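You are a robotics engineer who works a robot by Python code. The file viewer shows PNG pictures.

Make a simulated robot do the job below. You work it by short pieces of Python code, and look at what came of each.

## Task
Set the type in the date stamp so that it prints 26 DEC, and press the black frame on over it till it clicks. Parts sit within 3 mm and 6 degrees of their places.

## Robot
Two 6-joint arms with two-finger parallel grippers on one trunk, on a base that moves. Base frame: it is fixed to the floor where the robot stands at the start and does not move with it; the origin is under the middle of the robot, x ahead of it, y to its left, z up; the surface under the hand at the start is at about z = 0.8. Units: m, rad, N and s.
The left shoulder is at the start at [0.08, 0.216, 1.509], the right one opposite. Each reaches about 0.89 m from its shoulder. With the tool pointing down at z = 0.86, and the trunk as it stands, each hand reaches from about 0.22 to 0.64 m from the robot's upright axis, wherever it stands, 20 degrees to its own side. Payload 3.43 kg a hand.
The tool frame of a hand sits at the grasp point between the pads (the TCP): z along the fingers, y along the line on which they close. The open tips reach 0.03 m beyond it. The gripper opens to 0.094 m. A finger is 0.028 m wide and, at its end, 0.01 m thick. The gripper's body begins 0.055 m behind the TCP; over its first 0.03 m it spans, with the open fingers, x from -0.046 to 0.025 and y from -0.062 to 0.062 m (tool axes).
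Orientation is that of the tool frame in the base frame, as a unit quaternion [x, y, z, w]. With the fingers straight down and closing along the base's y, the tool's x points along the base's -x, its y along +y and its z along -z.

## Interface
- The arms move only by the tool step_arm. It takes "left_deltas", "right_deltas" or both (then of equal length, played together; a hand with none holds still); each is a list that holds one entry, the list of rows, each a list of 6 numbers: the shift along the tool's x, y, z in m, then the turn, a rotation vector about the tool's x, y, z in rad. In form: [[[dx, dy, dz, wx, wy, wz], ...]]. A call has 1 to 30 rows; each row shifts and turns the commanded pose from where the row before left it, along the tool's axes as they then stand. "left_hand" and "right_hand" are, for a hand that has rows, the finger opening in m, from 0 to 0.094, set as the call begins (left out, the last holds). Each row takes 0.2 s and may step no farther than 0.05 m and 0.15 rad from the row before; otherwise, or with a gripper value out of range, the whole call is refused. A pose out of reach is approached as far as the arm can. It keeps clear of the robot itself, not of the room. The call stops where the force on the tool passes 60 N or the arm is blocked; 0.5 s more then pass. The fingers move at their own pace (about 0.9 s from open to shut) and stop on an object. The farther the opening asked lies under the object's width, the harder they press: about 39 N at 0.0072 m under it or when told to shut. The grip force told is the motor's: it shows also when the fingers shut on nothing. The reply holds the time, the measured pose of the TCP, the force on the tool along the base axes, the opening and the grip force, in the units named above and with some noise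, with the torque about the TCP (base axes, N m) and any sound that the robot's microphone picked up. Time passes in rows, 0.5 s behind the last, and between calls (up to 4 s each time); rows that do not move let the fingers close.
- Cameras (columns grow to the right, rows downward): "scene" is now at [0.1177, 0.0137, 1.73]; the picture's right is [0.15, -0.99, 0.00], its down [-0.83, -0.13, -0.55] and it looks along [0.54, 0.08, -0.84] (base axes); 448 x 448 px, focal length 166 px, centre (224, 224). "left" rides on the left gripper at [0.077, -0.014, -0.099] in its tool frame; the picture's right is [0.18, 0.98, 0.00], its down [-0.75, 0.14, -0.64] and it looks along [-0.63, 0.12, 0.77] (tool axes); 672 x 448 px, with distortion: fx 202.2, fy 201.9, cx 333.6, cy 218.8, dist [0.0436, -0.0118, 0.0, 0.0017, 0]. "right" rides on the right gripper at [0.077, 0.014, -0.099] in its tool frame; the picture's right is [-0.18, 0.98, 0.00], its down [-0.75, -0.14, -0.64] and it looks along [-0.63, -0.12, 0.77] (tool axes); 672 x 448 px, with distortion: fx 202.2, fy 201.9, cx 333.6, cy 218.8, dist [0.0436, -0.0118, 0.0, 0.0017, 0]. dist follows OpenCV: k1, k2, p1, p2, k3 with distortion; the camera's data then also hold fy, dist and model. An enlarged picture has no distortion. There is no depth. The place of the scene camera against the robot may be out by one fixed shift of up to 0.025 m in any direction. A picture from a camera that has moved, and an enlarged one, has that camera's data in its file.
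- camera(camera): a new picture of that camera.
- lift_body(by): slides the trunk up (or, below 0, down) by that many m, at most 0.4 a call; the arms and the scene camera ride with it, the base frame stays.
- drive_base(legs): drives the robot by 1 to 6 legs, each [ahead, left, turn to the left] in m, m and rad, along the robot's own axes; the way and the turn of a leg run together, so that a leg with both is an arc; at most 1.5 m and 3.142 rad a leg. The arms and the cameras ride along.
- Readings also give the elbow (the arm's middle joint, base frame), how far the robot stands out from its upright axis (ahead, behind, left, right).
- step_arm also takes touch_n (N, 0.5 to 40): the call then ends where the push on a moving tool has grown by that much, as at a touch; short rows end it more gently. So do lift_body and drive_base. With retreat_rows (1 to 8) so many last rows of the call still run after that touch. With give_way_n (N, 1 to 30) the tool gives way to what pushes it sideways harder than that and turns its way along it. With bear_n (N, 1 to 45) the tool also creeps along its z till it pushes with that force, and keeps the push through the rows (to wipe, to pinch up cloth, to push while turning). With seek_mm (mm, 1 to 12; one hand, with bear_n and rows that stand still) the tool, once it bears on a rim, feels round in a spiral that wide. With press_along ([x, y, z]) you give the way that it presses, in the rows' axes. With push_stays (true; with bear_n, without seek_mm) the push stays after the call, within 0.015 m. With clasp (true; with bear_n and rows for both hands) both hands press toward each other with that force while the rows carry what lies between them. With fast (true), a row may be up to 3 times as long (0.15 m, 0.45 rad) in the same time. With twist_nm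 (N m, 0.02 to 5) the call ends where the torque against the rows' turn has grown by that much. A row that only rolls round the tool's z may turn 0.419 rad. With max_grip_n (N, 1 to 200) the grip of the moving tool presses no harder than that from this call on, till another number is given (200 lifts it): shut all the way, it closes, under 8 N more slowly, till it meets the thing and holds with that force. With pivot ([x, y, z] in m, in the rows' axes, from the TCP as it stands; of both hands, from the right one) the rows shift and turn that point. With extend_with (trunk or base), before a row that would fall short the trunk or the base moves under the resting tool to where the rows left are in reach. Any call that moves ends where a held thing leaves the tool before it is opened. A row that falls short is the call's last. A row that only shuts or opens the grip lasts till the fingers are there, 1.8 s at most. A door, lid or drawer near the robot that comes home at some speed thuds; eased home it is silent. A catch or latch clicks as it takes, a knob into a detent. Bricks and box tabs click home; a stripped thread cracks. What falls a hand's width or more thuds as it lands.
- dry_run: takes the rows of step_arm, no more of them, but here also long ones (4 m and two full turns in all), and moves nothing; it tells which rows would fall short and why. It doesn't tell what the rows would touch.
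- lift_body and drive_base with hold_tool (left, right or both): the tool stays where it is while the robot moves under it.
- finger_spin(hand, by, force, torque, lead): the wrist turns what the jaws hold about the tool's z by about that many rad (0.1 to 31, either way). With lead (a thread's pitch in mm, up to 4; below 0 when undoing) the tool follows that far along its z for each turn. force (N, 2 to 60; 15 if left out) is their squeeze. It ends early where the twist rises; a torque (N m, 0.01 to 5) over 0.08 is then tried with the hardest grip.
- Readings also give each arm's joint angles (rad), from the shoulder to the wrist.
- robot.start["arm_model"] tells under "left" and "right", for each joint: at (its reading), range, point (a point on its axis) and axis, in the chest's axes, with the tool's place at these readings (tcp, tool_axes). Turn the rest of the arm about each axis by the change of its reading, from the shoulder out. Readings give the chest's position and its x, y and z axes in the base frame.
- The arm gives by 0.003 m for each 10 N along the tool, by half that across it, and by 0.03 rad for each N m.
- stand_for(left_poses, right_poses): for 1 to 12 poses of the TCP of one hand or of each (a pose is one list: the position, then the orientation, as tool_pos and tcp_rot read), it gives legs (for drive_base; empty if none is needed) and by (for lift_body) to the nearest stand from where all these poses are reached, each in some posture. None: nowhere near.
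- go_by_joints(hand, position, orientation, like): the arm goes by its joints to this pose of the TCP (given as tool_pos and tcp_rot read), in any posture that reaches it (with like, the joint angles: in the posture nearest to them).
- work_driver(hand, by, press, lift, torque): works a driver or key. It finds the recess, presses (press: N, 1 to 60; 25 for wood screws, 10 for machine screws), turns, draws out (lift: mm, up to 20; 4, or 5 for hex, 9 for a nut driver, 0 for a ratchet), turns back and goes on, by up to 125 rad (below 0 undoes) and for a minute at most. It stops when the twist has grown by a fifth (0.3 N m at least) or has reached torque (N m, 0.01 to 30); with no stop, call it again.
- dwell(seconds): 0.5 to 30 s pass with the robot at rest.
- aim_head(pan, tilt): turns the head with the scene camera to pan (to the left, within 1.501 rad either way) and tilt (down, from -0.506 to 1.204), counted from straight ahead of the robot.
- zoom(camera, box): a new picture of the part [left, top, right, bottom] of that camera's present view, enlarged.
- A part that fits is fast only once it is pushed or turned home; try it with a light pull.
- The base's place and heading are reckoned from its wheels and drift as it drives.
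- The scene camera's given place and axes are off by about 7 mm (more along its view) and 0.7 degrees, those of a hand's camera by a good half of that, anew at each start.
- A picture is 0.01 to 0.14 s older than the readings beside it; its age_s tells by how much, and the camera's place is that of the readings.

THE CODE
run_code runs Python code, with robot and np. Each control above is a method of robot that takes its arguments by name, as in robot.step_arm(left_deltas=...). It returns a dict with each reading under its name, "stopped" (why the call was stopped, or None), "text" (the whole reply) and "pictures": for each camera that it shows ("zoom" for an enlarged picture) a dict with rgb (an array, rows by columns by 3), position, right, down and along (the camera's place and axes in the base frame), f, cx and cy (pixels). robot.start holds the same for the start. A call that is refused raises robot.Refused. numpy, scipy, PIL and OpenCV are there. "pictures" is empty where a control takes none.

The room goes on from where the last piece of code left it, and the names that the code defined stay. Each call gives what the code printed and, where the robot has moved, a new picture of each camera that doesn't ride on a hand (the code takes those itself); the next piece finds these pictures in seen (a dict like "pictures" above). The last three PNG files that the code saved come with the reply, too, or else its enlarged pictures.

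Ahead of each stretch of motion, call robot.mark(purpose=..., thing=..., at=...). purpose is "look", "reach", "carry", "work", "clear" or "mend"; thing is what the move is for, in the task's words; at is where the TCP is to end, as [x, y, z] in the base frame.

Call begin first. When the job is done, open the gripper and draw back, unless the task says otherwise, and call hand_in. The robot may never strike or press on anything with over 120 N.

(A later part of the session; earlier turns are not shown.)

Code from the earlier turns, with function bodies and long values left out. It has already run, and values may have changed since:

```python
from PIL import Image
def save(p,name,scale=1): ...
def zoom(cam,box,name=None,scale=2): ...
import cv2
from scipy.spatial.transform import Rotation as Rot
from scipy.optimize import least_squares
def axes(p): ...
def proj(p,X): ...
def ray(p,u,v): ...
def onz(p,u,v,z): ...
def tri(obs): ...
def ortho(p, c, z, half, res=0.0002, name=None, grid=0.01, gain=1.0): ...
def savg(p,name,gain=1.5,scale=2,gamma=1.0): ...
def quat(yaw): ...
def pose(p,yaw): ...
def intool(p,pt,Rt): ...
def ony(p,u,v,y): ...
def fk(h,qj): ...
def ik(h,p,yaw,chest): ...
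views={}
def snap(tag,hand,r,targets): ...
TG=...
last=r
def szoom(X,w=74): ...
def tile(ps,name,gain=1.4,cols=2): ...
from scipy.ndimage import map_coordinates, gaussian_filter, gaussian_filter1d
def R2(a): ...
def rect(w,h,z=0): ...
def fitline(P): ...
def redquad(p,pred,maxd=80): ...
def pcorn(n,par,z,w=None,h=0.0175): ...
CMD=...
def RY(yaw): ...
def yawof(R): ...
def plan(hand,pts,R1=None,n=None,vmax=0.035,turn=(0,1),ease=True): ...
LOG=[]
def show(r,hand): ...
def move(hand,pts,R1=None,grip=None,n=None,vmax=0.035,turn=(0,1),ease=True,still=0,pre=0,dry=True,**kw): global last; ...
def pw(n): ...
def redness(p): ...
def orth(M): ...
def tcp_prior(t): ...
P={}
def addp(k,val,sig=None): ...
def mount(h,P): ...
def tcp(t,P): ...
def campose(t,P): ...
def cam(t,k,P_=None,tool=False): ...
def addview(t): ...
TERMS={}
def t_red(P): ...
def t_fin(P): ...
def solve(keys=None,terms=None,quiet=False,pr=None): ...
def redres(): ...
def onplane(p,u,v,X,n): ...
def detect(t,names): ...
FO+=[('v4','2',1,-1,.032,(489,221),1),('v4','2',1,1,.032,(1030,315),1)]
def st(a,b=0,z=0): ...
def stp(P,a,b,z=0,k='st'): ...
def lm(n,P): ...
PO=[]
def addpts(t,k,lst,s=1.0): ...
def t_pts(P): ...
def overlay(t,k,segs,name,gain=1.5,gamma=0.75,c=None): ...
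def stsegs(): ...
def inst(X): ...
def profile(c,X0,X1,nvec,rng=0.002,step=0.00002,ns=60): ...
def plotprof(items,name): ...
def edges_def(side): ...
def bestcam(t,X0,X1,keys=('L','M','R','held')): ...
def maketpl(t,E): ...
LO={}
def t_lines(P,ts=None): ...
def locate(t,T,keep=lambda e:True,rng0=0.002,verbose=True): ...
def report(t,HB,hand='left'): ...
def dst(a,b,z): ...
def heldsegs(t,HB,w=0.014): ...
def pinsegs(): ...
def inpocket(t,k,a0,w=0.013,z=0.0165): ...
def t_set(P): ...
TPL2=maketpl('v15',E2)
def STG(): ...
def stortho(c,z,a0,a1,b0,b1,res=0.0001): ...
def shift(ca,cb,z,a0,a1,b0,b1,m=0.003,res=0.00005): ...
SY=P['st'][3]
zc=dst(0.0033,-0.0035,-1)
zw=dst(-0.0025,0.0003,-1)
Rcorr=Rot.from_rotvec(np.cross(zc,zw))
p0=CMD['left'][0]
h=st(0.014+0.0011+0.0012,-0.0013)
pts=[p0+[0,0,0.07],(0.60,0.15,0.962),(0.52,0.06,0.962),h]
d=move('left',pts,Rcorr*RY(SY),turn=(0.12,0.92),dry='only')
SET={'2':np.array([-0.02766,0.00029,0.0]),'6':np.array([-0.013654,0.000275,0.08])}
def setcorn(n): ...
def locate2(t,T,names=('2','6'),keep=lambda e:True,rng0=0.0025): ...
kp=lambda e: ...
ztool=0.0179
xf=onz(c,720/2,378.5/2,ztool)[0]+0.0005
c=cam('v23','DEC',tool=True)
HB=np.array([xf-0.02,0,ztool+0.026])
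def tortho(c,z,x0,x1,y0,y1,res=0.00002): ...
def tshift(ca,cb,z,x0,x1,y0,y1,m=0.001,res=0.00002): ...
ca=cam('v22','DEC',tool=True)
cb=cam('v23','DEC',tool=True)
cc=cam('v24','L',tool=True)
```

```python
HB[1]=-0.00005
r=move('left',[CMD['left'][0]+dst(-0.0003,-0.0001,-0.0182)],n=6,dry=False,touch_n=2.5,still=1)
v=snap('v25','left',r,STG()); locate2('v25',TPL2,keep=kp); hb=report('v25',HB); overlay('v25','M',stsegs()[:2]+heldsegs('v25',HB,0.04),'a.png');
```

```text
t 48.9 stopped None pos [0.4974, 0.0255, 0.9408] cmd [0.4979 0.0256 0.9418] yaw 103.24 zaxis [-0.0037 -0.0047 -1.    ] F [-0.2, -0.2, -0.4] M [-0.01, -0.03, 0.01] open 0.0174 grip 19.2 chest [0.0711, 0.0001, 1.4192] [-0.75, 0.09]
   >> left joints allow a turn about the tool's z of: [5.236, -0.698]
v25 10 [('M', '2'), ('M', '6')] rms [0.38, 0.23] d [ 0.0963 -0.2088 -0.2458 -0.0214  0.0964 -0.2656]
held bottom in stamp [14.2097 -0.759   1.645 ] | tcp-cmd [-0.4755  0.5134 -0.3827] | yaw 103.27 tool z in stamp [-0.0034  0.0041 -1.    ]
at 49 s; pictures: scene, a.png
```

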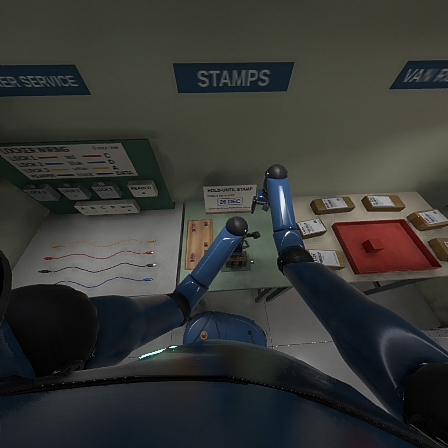

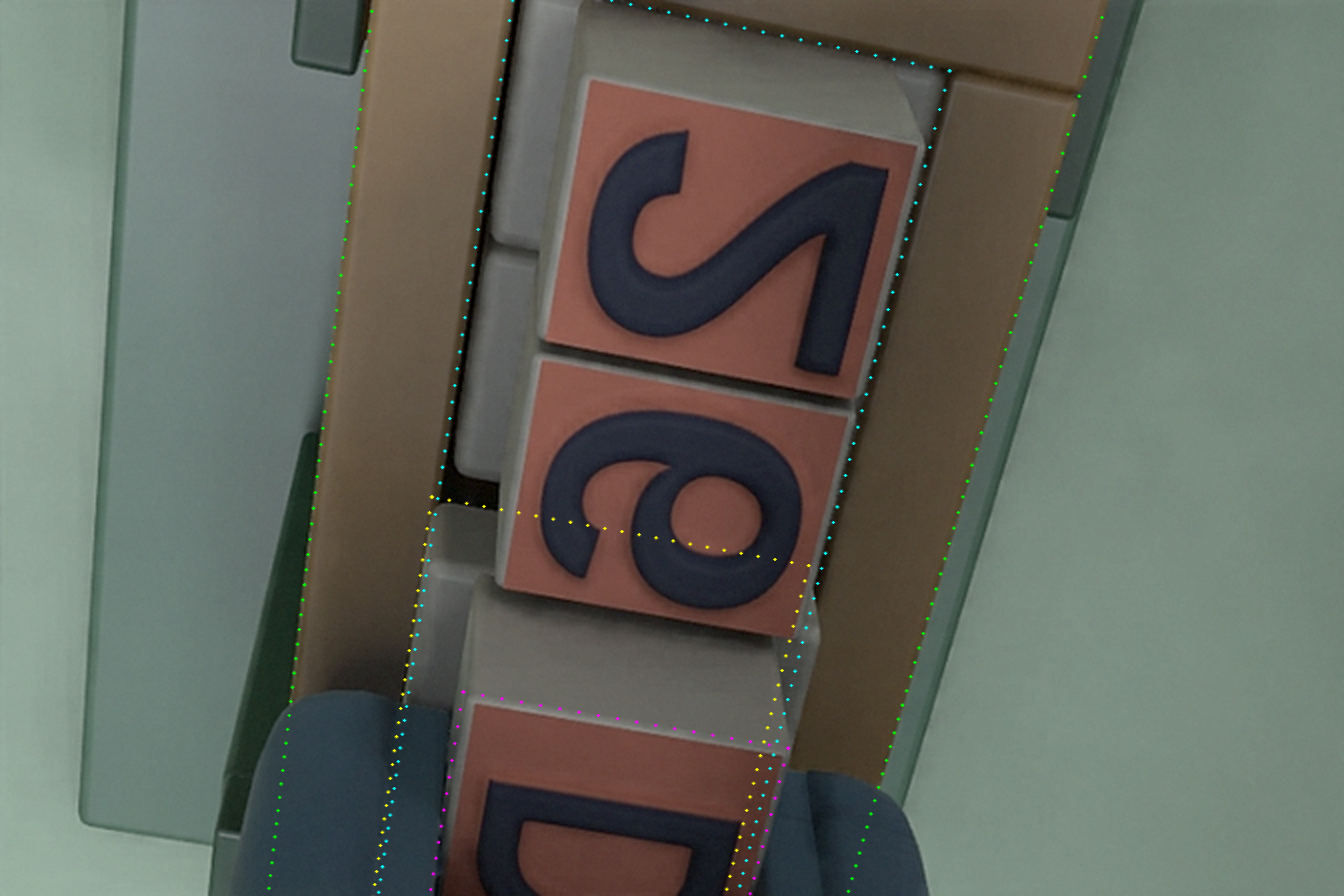

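```python
r=move('left',[CMD['left'][0]+dst(-0.00045,0.0008,-0.0005)],n=1,still=1,dry=False)
v=snap('v26','left',r,STG()); locate2('v26',TPL2,keep=kp); hb=report('v26',HB); t_='v26'
if abs(hb[1])<0.00022 and hb[0]<0.0142:
    r=move('left',[CMD['left'][0]+dst(-0.0001,0.0001,-(hb[2]+0.0094))],n=7,ease=False,dry=False,touch_n=3)
    v=snap('v27','left',r,STG()); locate2('v27',TPL2,keep=kp); report('v27',HB); t_='v27'
overlay(t_,'M',stsegs()[:2]+heldsegs(t_,HB,0.04),'a.png');
```

```text
t 49.4 stopped None pos [0.496, 0.026, 0.9411] cmd [0.4972 0.025  0.9413] yaw 103.24 zaxis [-0.0037 -0.0047 -1.    ] F [0.1, -0.6, -0.1] M [-0.01, -0.01, 0.04] open 0.0174 grip 19.3 chest [0.0711, 0.0001, 1.4192] [-0.75, 0.09]
   >> left joints allow a turn about the tool's z of: [5.236, -0.698]
v26 10 [('M', '2'), ('M', '6')] rms [0.42, 0.28] d [ 0.3952 -0.862  -0.2828 -0.0695  0.2246  0.2867]
held bottom in stamp [14.1363 -0.1409  1.3204] | tcp-cmd [-0.0731  0.3759 -0.208 ] | yaw 103.23 tool z in stamp [-0.004  0.003 -1.   ]
t 51.1 stopped None pos [0.4979, 0.0247, 0.9311] cmd [0.4971 0.0248 0.9306] yaw 103.24 zaxis [-0.0037 -0.0047 -1.    ] F [-0.2, -0.3, -0.5] M [0.01, 0.01, 0.04] open 0.0174 grip 19.4 chest [0.0711, 0.0001, 1.4192] [-0.75, 0.09]
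   >> left joints allow a turn about the tool's z of: [5.236, -0.698]
v27 10 [('M', '2'), ('M', '6')] rms [0.34, 0.36] d [-0.1749 -0.4793  0.003   0.0013  0.0008 -0.4615]
held bottom in stamp [13.8777 -0.0693 -8.243 ] | tcp-cmd [-0.2641  0.3156  0.95  ] | yaw 103.23 tool z in stamp [-0.0033  0.0038 -1.    ]
at 51 s; pictures: scene, a.png
```

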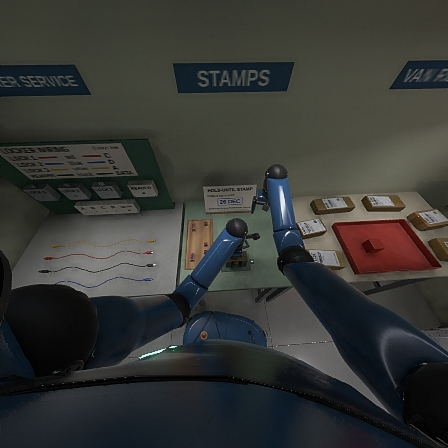

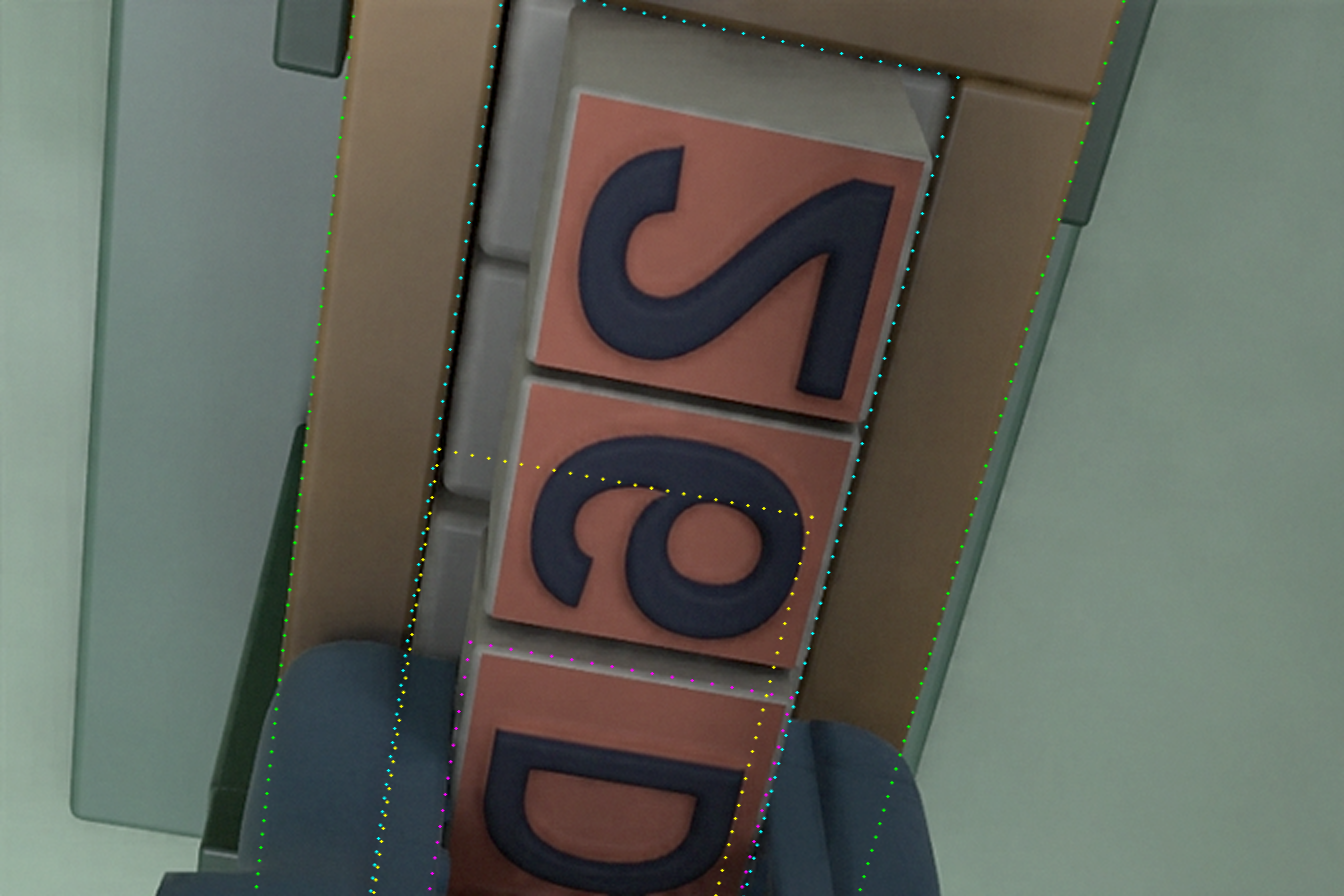

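```python
r=move('left',[CMD['left'][0]+dst(0,0.0001,-0.0011)],n=1,still=1,dry=False)
robot.mark(purpose="clear",thing="type piece DEC",at=[0.497,0.025,0.958])
r=move('left',[CMD['left'][0]],grip=0.056,n=1,dry=False)
tg=STG(); tg['stamp']=(st(0,0,0.008),0.06); tg['frame']=((0.631,-0.014,0.805),0.065); tg['L']=(st(0.02,0,0.012),0.03)
v=snap('v28','left',r,tg); locate2('v28',TPL2,keep=kp)
qd=inpocket('v28','L',0.0139,w=0.039,z=P['zs'][0])
overlay('v28','L',stsegs()[:2]+pinsegs(),'a.png'); savg(v['z']['stamp'],'b.png',1.4,1.5,0.8)
def frsegs(k='fr'):
    o=[(1,1),(1,-1),(-1,-1),(-1,1),(1,1)]; th=np.linspace(0,2*np.pi,17)
    S=[([stp(P,a*A,b*B,0,k) for a,b in o],c) for A,B,c in ((0.046,0.02,(0,255,0)),(0.035,0.0095,(0,255,255)))]
    S+=[([stp(P,s*0.04066+0.0025*np.cos(t),0.0025*np.sin(t),0,k) for t in th],(255,0,0)) for s in (1,-1)]
    return S
overlay('v28','frame',frsegs(),'c.png');
```

```text
t 51.6 stopped None pos [0.4967, 0.0235, 0.9304] cmd [0.497  0.0248 0.9295] yaw 103.24 zaxis [-0.0041 -0.0019 -1.    ] F [0.2, 1.2, 0.0] M [0.01, -0.01, -0.01] open 0.0174 grip 18.8 chest [0.0711, 0.0004, 1.4192] [-0.75, 0.09]
   >> left joints allow a turn about the tool's z of: [5.236, -0.698]
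t 52.6 stopped None pos [0.497, 0.0233, 0.9301] cmd [0.497  0.0248 0.9295] yaw 103.24 zaxis [-0.0041 -0.0019 -1.    ] F [0.0, -0.2, 0.2] M [0.01, -0.01, -0.02] open 0.0563 grip 0.0 chest [0.0711, 0.0001, 1.4192] [-0.75, 0.09]
   >> left_mean force: [0.05, 0.37, 0.09]
   >> right_mean force: [-0.12, -0.23, -0.06]
   >> left joints allow a turn about the tool's z of: [5.236, -0.698]
v28 10 [('M', '2'), ('M', '6')] rms [0.48, 0.34] d [ 0.8533 -0.0591 -0.3718 -0.2425 -0.3043 -0.0644]
face corners [[32.85, 8.76], [-6.16, 8.75], [-6.15, -8.25], [32.9, -8.22]] centre [13.3604  0.2601 16.6547]
at 53 s; pictures: scene, a.png, b.png, c.png
```

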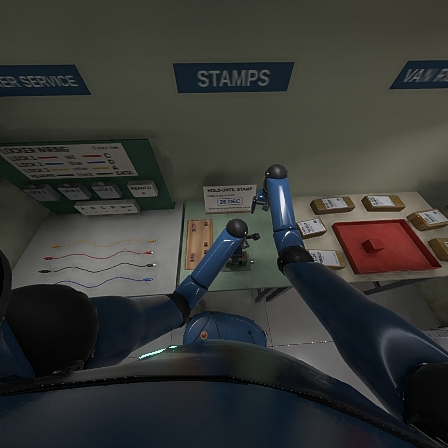

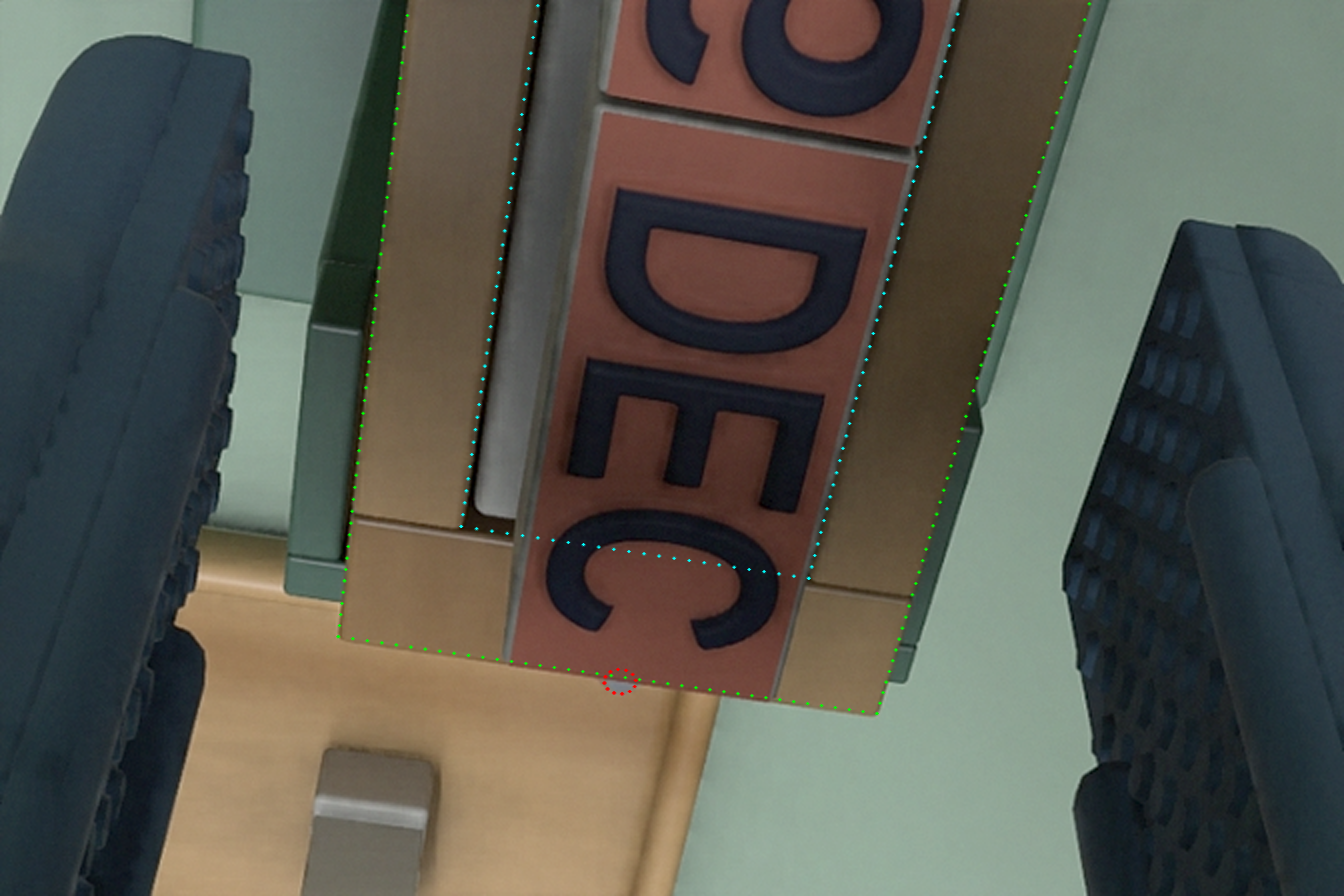

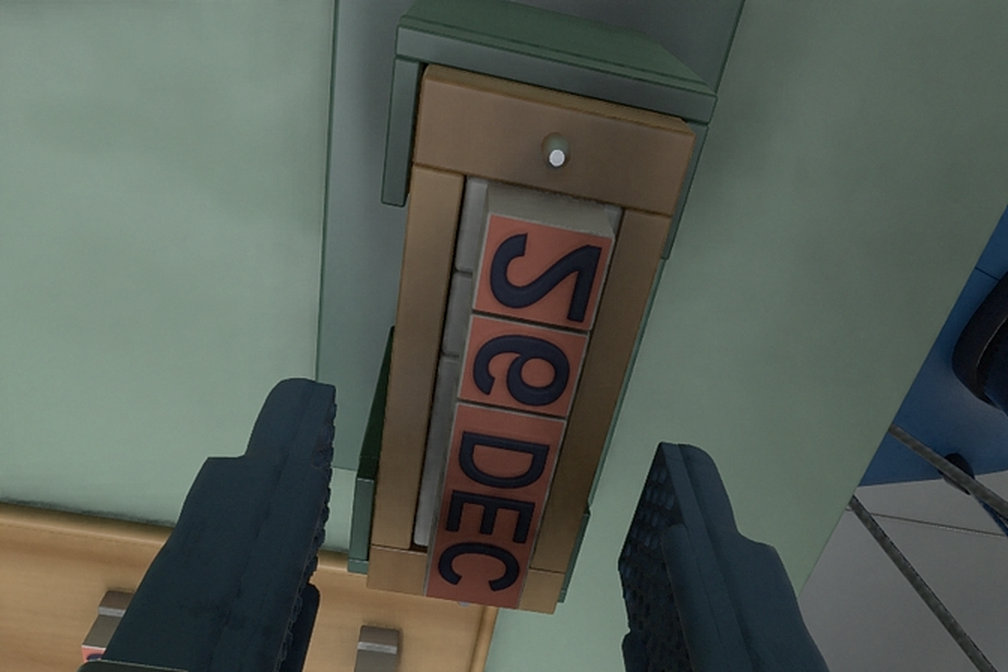

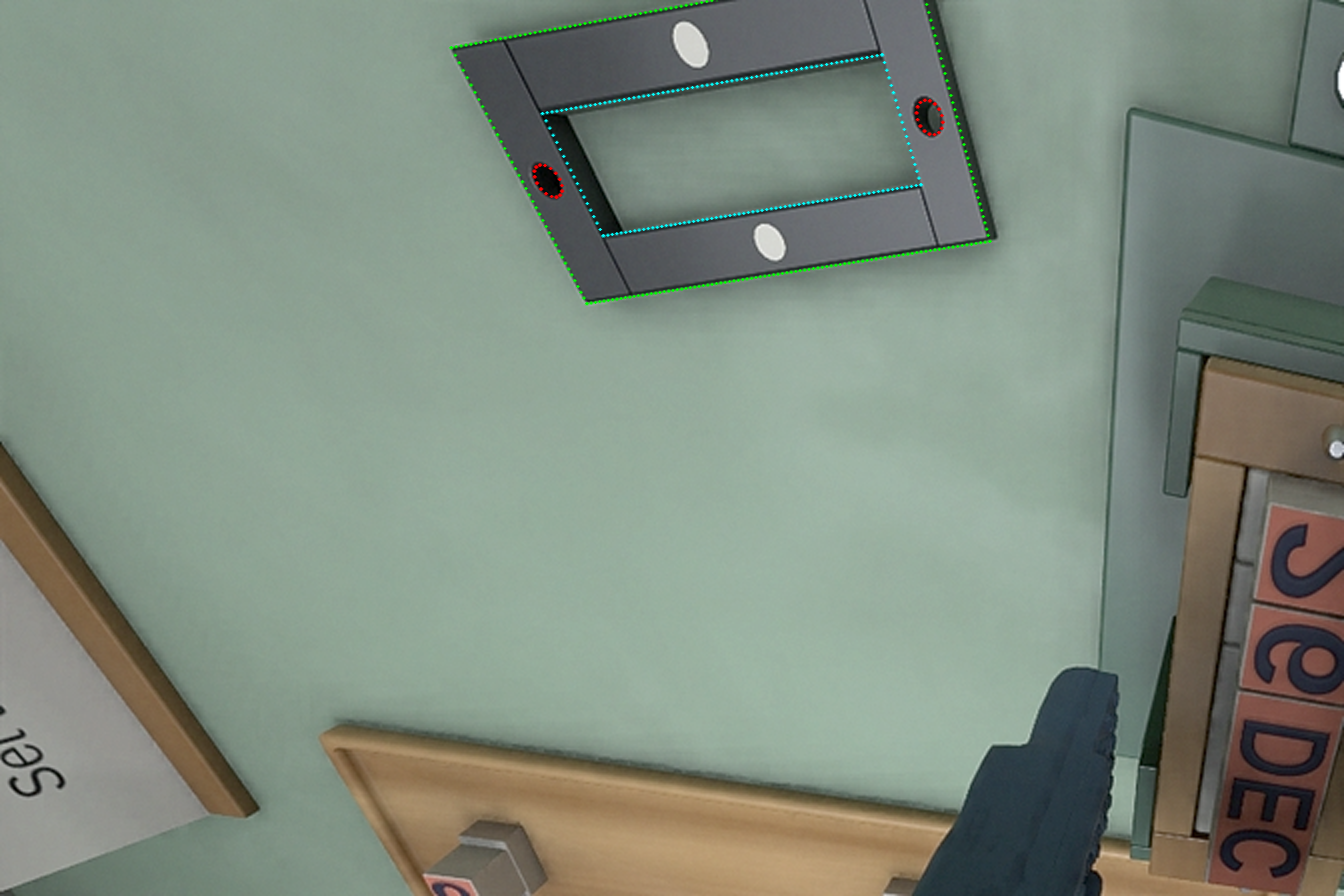

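```python
SET['DEC']=np.array([0.01336,0.00026,0.03])
robot.mark(purpose="clear",thing="type piece DEC",at=[0.53,0.26,0.958])
p0=CMD['left'][0]
pts=[p0+[0,0,0.029],(0.50,0.06,0.958),(0.53,0.26,0.958)]
d=move('left',pts,n=11,dry='only')
if d['text'].startswith('every'): r=move('left',pts,n=11,dry=False)
sc=robot.camera(camera='scene')['pictures']['scene']
views['s3']=dict(hand='scene',full=sc,z={'stamp':szoom((0.55,0,0.86),50)})
overlay('s3','stamp',frsegs()[:1],'a.png',1.6,1.0)
im=stortho(cam('v28','stamp'),P['zs'][0],-0.05,0.05,-0.022,0.022)
Image.fromarray(np.clip(im[:,::-1]*1.8,0,255).astype(np.uint8)).save('b.png')
overlay('v8','frame',frsegs()+[([stp(P,a*0.046,b*0.02,-0.006,'fr') for a,b in [(1,1),(-1,1),(-1,-1)]],(255,255,0))],'c.png');
```

```text
dry: 11 rows; every row is in reach
t 54.7 stopped None pos [0.5198, 0.1836, 0.9586] cmd [0.53  0.26  0.958] yaw 103.23 zaxis [ 0.005  -0.0065 -1.    ] F [0.3, 0.5, 0.1] M [-0.02, -0.02, 0.0] open 0.0563 grip 0.0 chest [0.0711, -0.0001, 1.4192] [-0.75, 0.09]
   >> left hand out of reach, approached as far as the arm can: row 8 (row 8: joint 5 at its end (1 is at the shoulder); short by 0.019 m and 0.0 rad)
   >> left joints allow a turn about the tool's z of: [4.887, -1.047]
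at 55 s; pictures: scene, a.png, b.png, c.png
```

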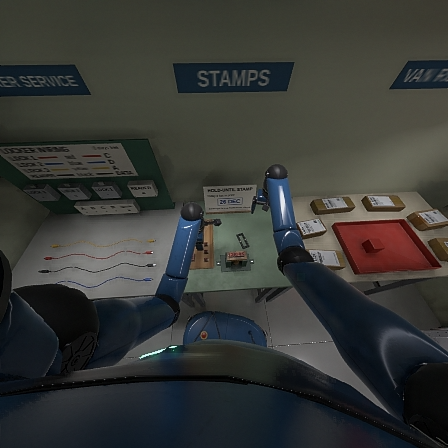

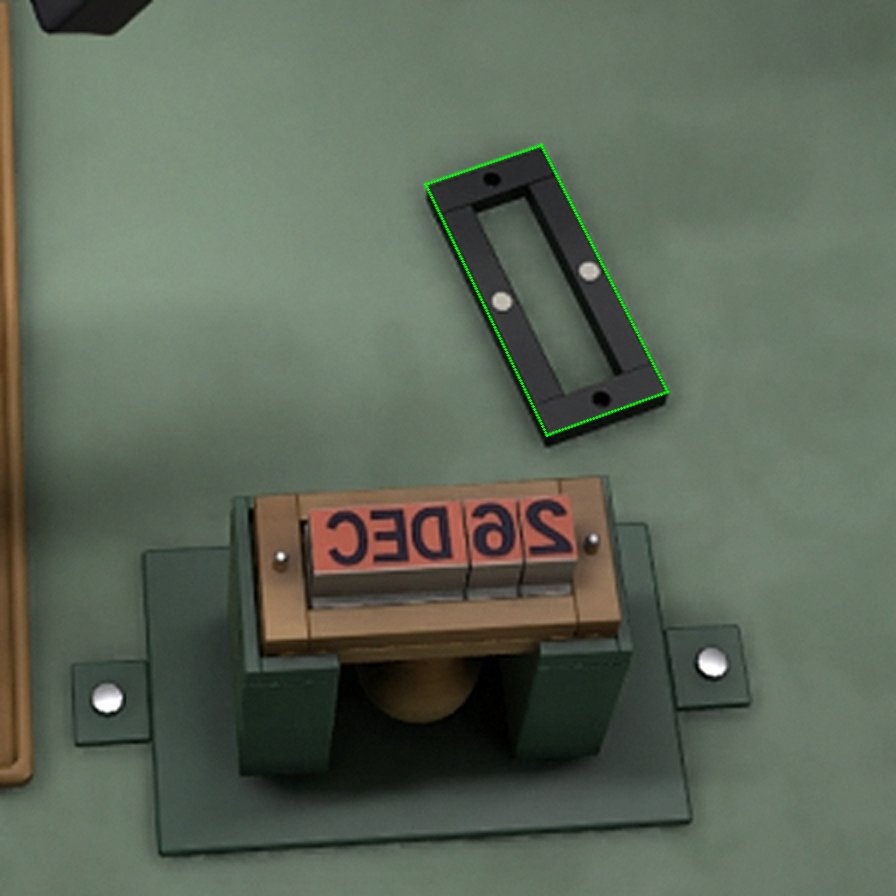

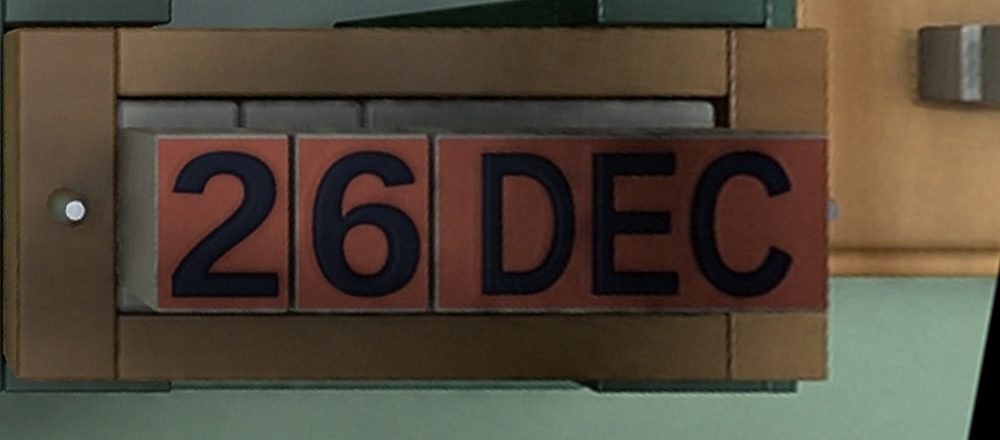

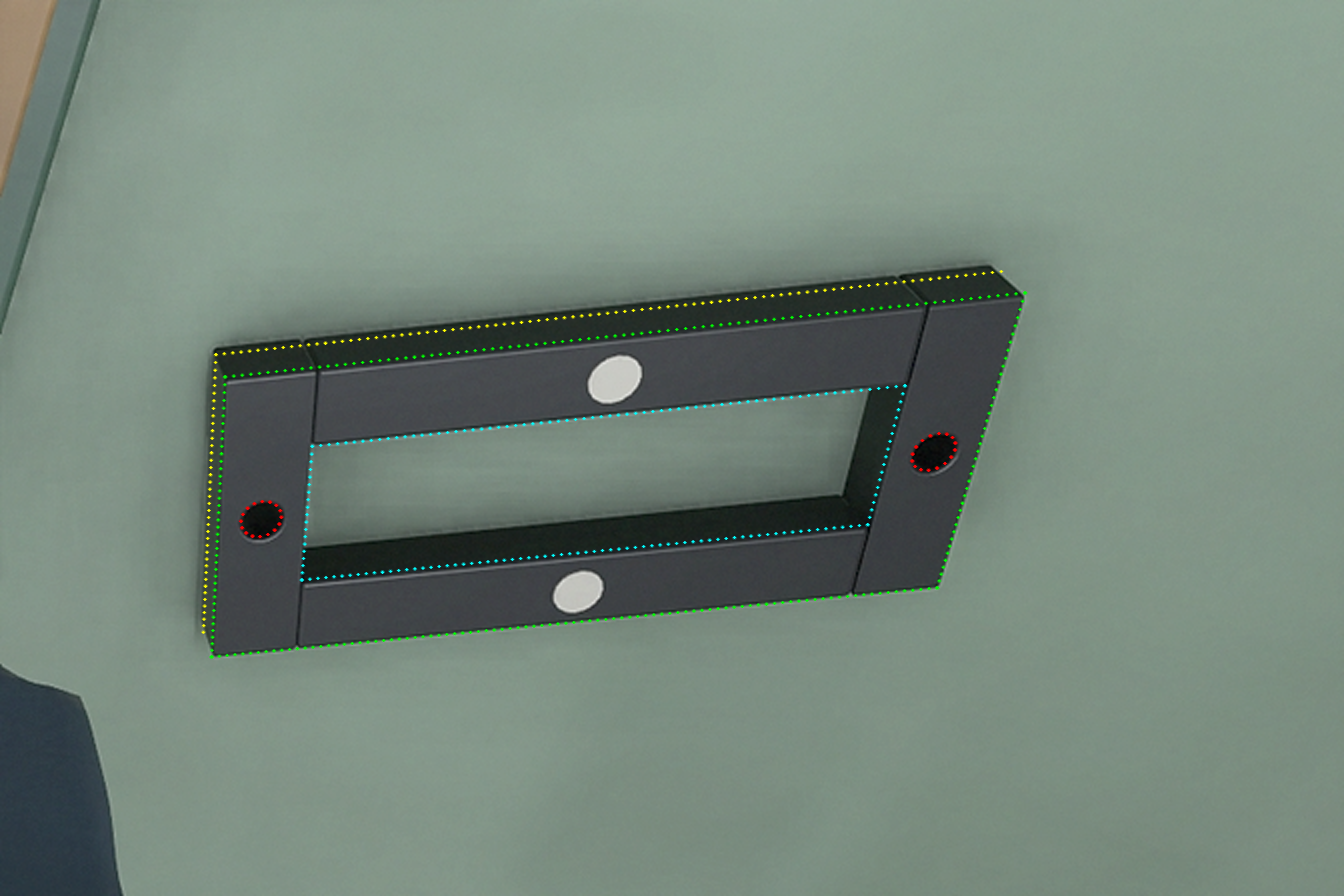

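```python
v=snap('r3','right',last,{'frame':((0.631,-0.014,0.805),0.065),'8':((0.696,0.209,0.82),0.03)})
v['z']['fing']=zoom('right',[200,135,490,290]); savg(v['z']['fing'],'c.png',1.5,2,0.6)
CMD['left'][0]=np.array([0.521,0.184,0.958])
pr_=np.mean([l[3]['right_tool_pos'] for l in LOG],0); print(pr_,np.mean([l[3]['right_tcp_rot'] for l in LOG],0))
CMD['right']=[pr_,Rot.from_quat([0,1,0,0])]
FR=P['fr'].copy()
robot.mark(purpose="reach",thing="black frame",at=[0.631,-0.014,0.8315])
rl,Ql,Rl=plan('left',[(0.53,0.20,0.951),(0.55,0.27,0.951)],n=6)
rr_,Qr,Rr=plan('right',[(FR[0]+0.005,FR[1]-0.005,0.93),(FR[0],FR[1],0.868)],RY(FR[3]),n=10,turn=(0,0.9))
rl=rl+[[0]*6]*4
d=robot.dry_run(left_deltas=[rl],right_deltas=[rr_]); print(d['text'])
if d['text'].startswith('every'):
    r=robot.step_arm(left_deltas=[rl],right_deltas=[rr_],right_hand=0.056); last=r
    CMD['left']=[Ql[-1].copy(),Rl]; CMD['right']=[Qr[-1].copy(),Rr]; show(r,'left'); show(r,'right')
    def FTG(): return {'frame':(FR[:3],0.062),'R':(stp(P,-0.033,0,0,'fr'),0.03),'M':(FR[:3],0.038),'L':(stp(P,0.033,0,0,'fr'),0.03),'fing':(CMD['right'][0]+[0,0,-0.03],0.045),'8':((0.696,0.209,0.82),0.03),'OCT':TG['OCT'],'3':TG['3']}
    v=snap('r4','right',r,FTG()); savg(v['z']['frame'],'a.png',1.5,2,0.7); savg(v['z']['fing'],'b.png',1.5,2,0.7)
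```

```text
[ 0.7027 -0.0882  1.0111] [-0.001  1.     0.001  0.001]
every row is in reach
t 57.0 stopped None pos [0.5486, 0.2724, 0.9471] cmd [0.55  0.27  0.951] yaw 103.23 zaxis [ 0.005  -0.0065 -1.    ] F [0.5, -0.9, 0.0] M [-0.01, 0.01, -0.01] open 0.0563 grip 0.0 chest [0.0713, 0.0001, 1.4192] [-0.75, 0.09]
   >> left joints allow a turn about the tool's z of: [4.538, -1.222]
   >> right joints allow a turn about the tool's z of: [3.142, -2.793]
t 57.0 stopped None pos [0.6322, -0.0111, 0.8697] cmd [ 0.6309 -0.0142  0.868 ] yaw 30.49 zaxis [-0.0019 -0.0005 -1.    ] F [-0.1, -0.7, 1.0] M [-0.01, 0.01, 0.0] open 0.0563 grip 0.0 chest [0.0713, 0.0001, 1.4192] [-0.75, 0.09]
   >> left joints allow a turn about the tool's z of: [4.538, -1.222]
   >> right joints allow a turn about the tool's z of: [3.142, -2.793]
at 57 s; pictures: scene, c.png, a.png, b.png
```

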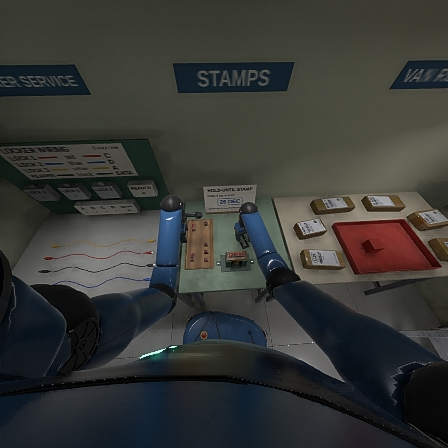

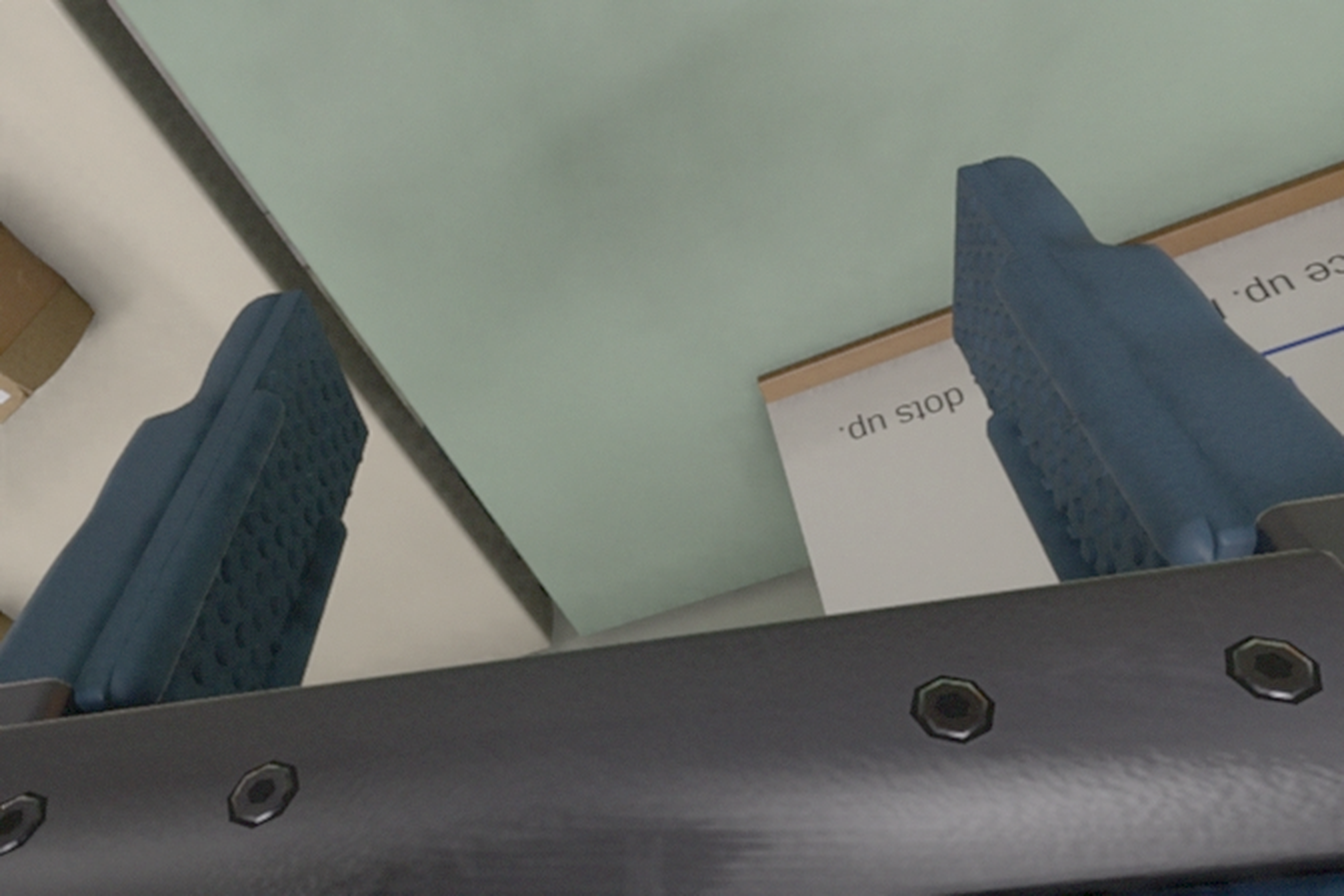

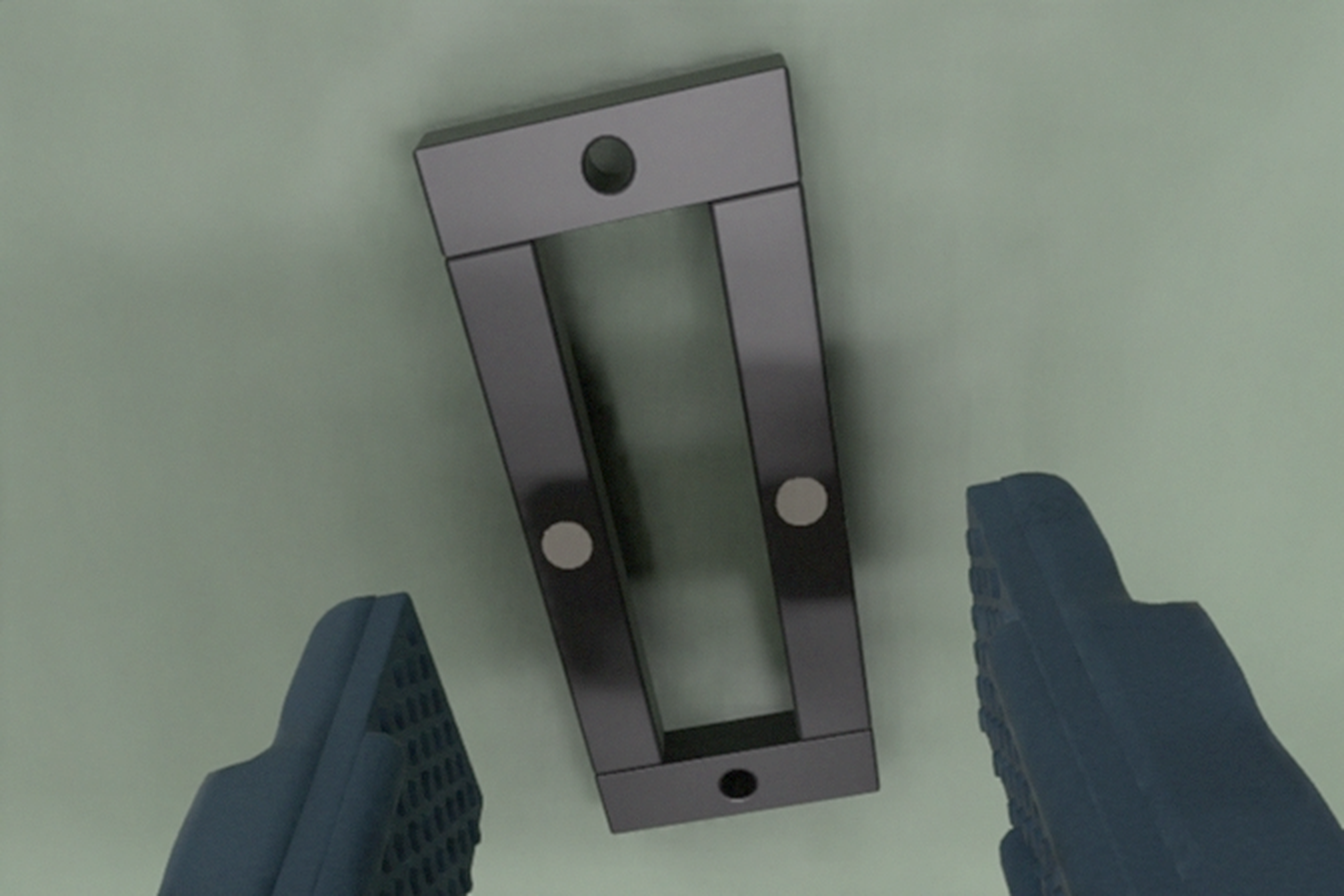

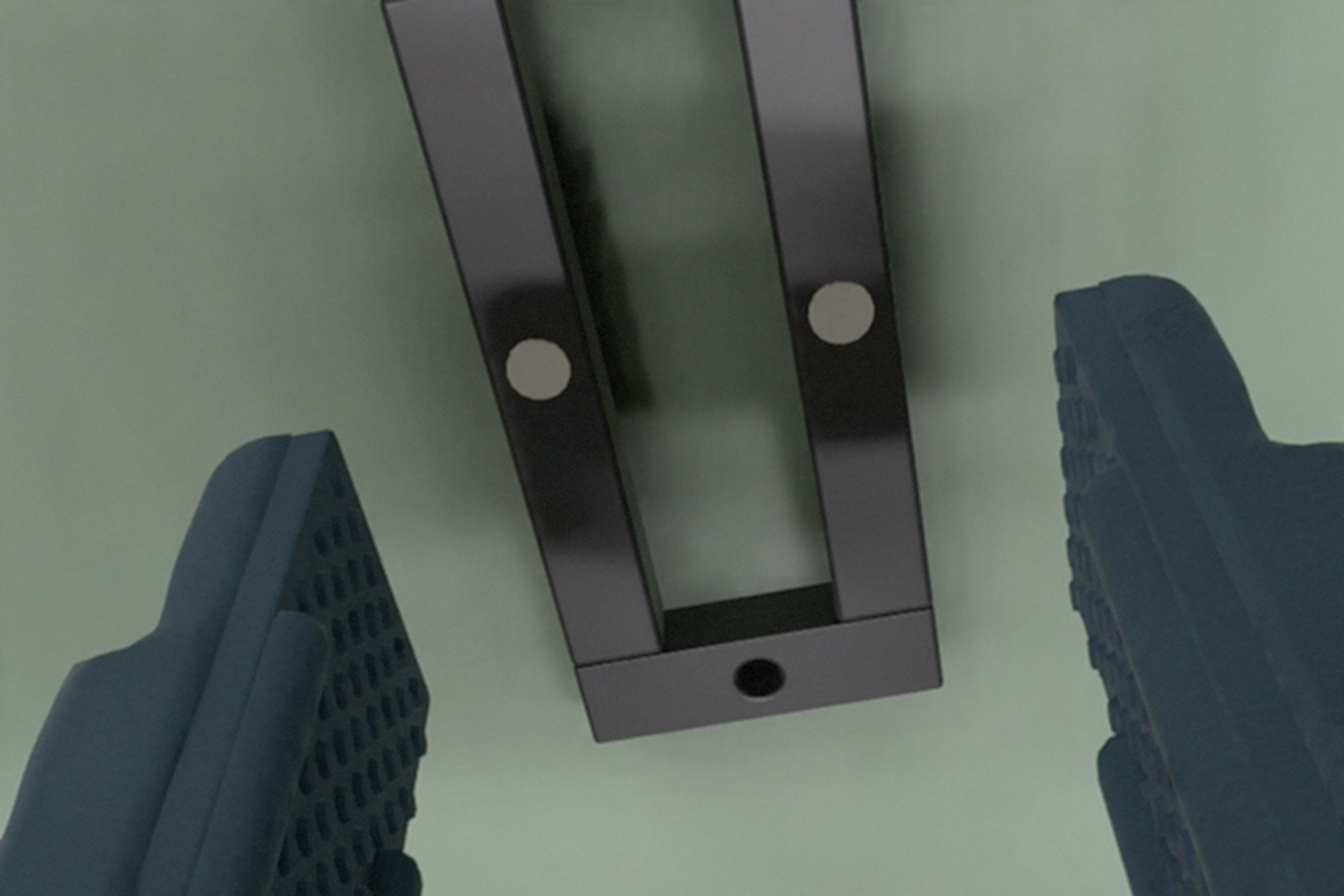

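```python
def circ(c,X,r0,pol,ex=np.array([1.,0,0]),ey=np.array([0,1.,0]),rng=0.0008,arc=None):
    a=gaussian_filter(np.asarray(c['rgb']).astype(float).mean(2),0.5); X=np.array(X,float)
    for it in range(3):
        th=np.linspace(0,2*np.pi,72,endpoint=False) if arc is None else np.radians(np.linspace(*arc,50)); s=np.arange(r0-rng,r0+rng,0.00002); E=[]
        for t in th:
            uv=proj(c,X+np.outer(s,np.cos(t)*ex+np.sin(t)*ey))-0.5
            g=gaussian_filter1d(map_coordinates(a,[uv[:,1],uv[:,0]],order=1,mode='nearest'),5,order=1)*pol
            E.append(s[np.argmax(g)]*np.array([np.cos(t),np.sin(t)]))
        E=np.array(E)*1000; f=least_squares(lambda x:np.linalg.norm(E-x[:2],axis=1)-x[2],[0,0,r0*1000],loss='cauchy',f_scale=0.05)
        X=X+(f.x[0]*ex+f.x[1]*ey)/1000; r0=f.x[2]/1000; rng=0.0005
    return X,r0,np.median(abs(f.fun))
def refine(t,k,lst,s=0.4):
    c=cam(t,k); out=[]
    for n,uv in lst:
        X,r0,e=circ(c,onz(c,uv[0]/2,uv[1]/2,P['fr'][2]),0.003 if n[0]=='dot' else 0.0026,-1 if n[0]=='dot' else 1); u=proj(c,X)[0]*2
        print(t,n,uv,u.round(1),round(r0*1000,2),round(e,3)); out.append((n,u))
    addpts(t,k,out,s)
addview('r3');addview('r4')
refine('r4','frame',[(('hole',-1),(608,164)),(('hole',1),(738,785)),(('dot',1),(801,501)),(('dot',-1),(567,545))])
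for t in ('r1','r2','r3'):
    c=cam(t,'frame'); refine(t,'frame',[(n,proj(c,lm(n,P))[0]*2) for n in [('hole',1),('dot',1),('dot',-1)]],0.6)
FO+=[('r3','fing',1,-1,.094,(301,290),1),('r3','fing',1,1,.094,(957,168),1),('r3','fing',-1,-1,.094,(368,433),2),('r4','fing',1,-1,.0563,(332,430),1),('r4','fing',1,1,.0563,(1055,295),1),('r4','fing',-1,-1,.0563,(430,700),3)]
solve(keys=['m_right','d_r0','d_r1','d_r2','d_r3','d_r4'],terms=['red','fin','pts'])
e=t_pts(P).reshape(-1,2); print([(o[0],o[2],x.round(1)) for o,x in zip(PO,e) if o[0][0]=='r']); print(t_fin(P)[-12:])
p,R=tcp('r4',P); print(p,'err',(p-CMD['right'][0])*1000,yawof(Rot.from_matrix(R)),R[:,2],'frame top in tool',R.T@(P['fr'][:3]-p)*1000)
c=cam('r4','frame'); Rf=R2(FR[3])
for n,uv in [('in',(533,241)),('in',(710,202)),('in',(800,740)),('in',(663,762)),('out',(413,151)),('out',(789,67)),('out',(880,790)),('out',(612,833))]: print(n,Rf.T@(onz(c,uv[0]/2,uv[1]/2,FR[2])-FR[:3])*1000)
print('bottom',Rf.T@(onplane(c,730/2,721/2,FR[:3]+Rf[:,0]*0.035,Rf[:,0])-FR[:3])*1000)
```

```text
r4 ('hole', -1) (608, 164) [608.6 165.5] 2.93 0.019
r4 ('hole', 1) (738, 785) [738.2 784.2] 2.72 0.103
r4 ('dot', 1) (801, 501) [801.5 501.7] 3.16 0.02
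r4 ('dot', -1) (567, 545) [567.1 545.5] 3.19 0.02
r1 ('hole', 1) [840.9238 488.2763] [843.6 478.1] 2.74 0.032
r1 ('dot', 1) [790.9878 208.9342] [788.4 208.7] 3.03 0.206
r1 ('dot', -1) [656.7098 352.1961] [654.5 354.1] 2.93 0.163
r2 ('hole', 1) [842.0469 419.8893] [840.6 417.7] 2.75 0.21
r2 ('dot', 1) [802.0265 136.9811] [802.2 134.9] 2.93 0.186
r2 ('dot', -1) [660.5386 283.9532] [662.4 285.5] 2.83 0.226
r3 ('hole', 1) [765.057  377.7705] [768.7 373.9] 2.08 0.123
r3 ('dot', 1) [728.6568 119.6141] [728.4 116.5] 3.13 0.279
r3 ('dot', -1) [599.6964 253.7371] [599.  252.9] 2.83 0.249
{'red': 0.4, 'fin': 0.48, 'pts': 1.59}
m_right [-0.00422 -0.00255  0.00165 -0.00916  0.00318  0.01007] +- [0.0003 0.0002 0.0003 0.0012 0.0013 0.001 ]
d_r0 [ 0.00003  0.      -0.00035 -0.00029 -0.00019  0.00034] +- [0.0003 0.0004 0.0004 0.0008 0.0008 0.0007]
d_r1 [ 0.00003  0.0001   0.00012  0.00008  0.00003 -0.00048] +- [0.0003 0.0003 0.0005 0.0007 0.0008 0.0008]
d_r2 [-0.00042  0.00051  0.00028  0.00034  0.00022 -0.00009] +- [0.0003 0.0003 0.0005 0.0008 0.0008 0.0008]
d_r3 [-0.00021  0.00048  0.00007  0.00023  0.00015 -0.00034] +- [0.0003 0.0003 0.0005 0.0008 0.0008 0.0008]
d_r4 [-0.00011  0.00002 -0.00042  0.00002 -0.00003  0.00017] +- [0.0002 0.0001 0.0003 0.0008 0.0008 0.0007]
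[('r0', ('dot', 1), array([0.3, 0.1])), ('r0', ('dot', -1), array([ 0. , -0.2])), ('r0', ('hole', 1), array([0.4, 0.8])), ('r0', ('hole', -1), array([ 0.2, -0.1])), ('r4', ('hole', -1), array([-0.2,  1. ])), ('r4', ('hole', 1), array([0.2, 0.9])), ('r4', ('dot', 1), array([ 0. , -1.2])), ('r4', ('dot', -1), array([ 0.2, -0.9])), ('r1', ('hole', 1), array([-2.9,  8.1])), ('r1', ('dot', 1), array([ 1.1, -0.6])), ('r1', ('dot', -1), array([ 0.9, -2.1])), ('r2', ('hole', 1), array([1.7, 1.1])), ('r2', ('dot', 1), array([0.1, 0.5])), ('r2', ('dot', -1), array([-1.2, -2.3])), ('r3', ('hole', 1), array([-2.1,  1.4])), ('r3', ('dot', 1), array([ 0.9, -0. ])), ('r3', ('dot', -1), array([ 1.1, -1.5]))]
[ 1.2225  0.1169 -0.0638 -0.2985  0.4628  0.4048 -0.6542  0.4298 -0.6559
 -0.0244 -0.0278  0.6653]
[ 0.6314 -0.0117  0.8689] err [0.4727 2.5295 0.9152] 30.637050347460768 [-0.0016 -0.0021 -1.    ] frame top in tool [ 1.5465 -1.8758 61.8217]
in [-35.107   -9.7519   0.    ]
in [-35.1903   9.9168   0.    ]
in [34.8158  9.7491  0.    ]
in [34.6698 -9.7768  0.    ]
out [-46.041  -19.7886   0.    ]
out [-45.9591  20.073    0.    ]
out [45.5553 19.8399  0.    ]
out [ 45.5046 -19.7009   0.    ]
bottom [35.      0.0394 -8.2016]
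at 57 s; pictures: none, as the robot has not moved
```

```python
PO[:]=[o for o in PO if o[0] not in('r1','r2','r3')]
for t in ('r1','r2','r3'):
    c=cam(t,'frame'); refine(t,'frame',[(n,proj(c,lm(n,P))[0]*2) for n in [('dot',1),('dot',-1)]],0.8)
solve(keys=['m_right','d_r0','d_r1','d_r2','d_r3','d_r4'],terms=['red','fin','pts'],pr=['m_right'])
p,R=tcp('r4',P); ft=R.T@(P['fr'][:3]-p); print('frame top in tool',ft*1000)
g=CMD['right'][0]+np.array([-0.0003,-0.0012,-(ft[2]-0.0241)])
r=move('right',[g],n=6,dry=False,touch_n=3)
v=snap('r5','right',r,FTG()); savg(v['z']['frame'],'a.png',1.5,2,0.7)
sc=robot.camera(camera='scene')['pictures']['scene']; savg(szoom((0.57,-0.02,0.86),50),'b.png',1.6)
```

```text
r1 ('dot', 1) [789.7758 208.0109] [788.4 208.7] 3.03 0.203
r1 ('dot', -1) [655.6051 351.5293] [656.8 348.4] 3.51 0.192
r2 ('dot', 1) [802.3663 135.5265] [801.6 135. ] 2.84 0.186
r2 ('dot', -1) [660.9515 282.736 ] [657.7 279.7] 2.66 0.173
r3 ('dot', 1) [729.4609 116.4322] [729.3 116.7] 3.18 0.167
r3 ('dot', -1) [600.3799 251.0903] [601.4 251. ] 3.38 0.163
{'red': 0.4, 'fin': 0.45, 'pts': 1.42}
m_right [-0.00415 -0.00272  0.00178 -0.00971  0.00246  0.00868] +- [0.0003 0.0002 0.0003 0.0013 0.0013 0.001 ]
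frame top in tool [ 1.4959 -1.8605 61.8487]
t 58.9 stopped None pos [0.6302, -0.0143, 0.8295] cmd [ 0.6306 -0.0154  0.8303] yaw 30.49 zaxis [-0.0019 -0.0005 -1.    ] F [0.5, 0.0, -0.1] M [-0.01, -0.06, -0.02] open 0.0563 grip 0.1 chest [0.0712, 0.0002, 1.4192] [-0.75, 0.09]
   >> right joints allow a turn about the tool's z of: [3.142, -2.793]
at 59 s; pictures: scene, a.png, b.png
```

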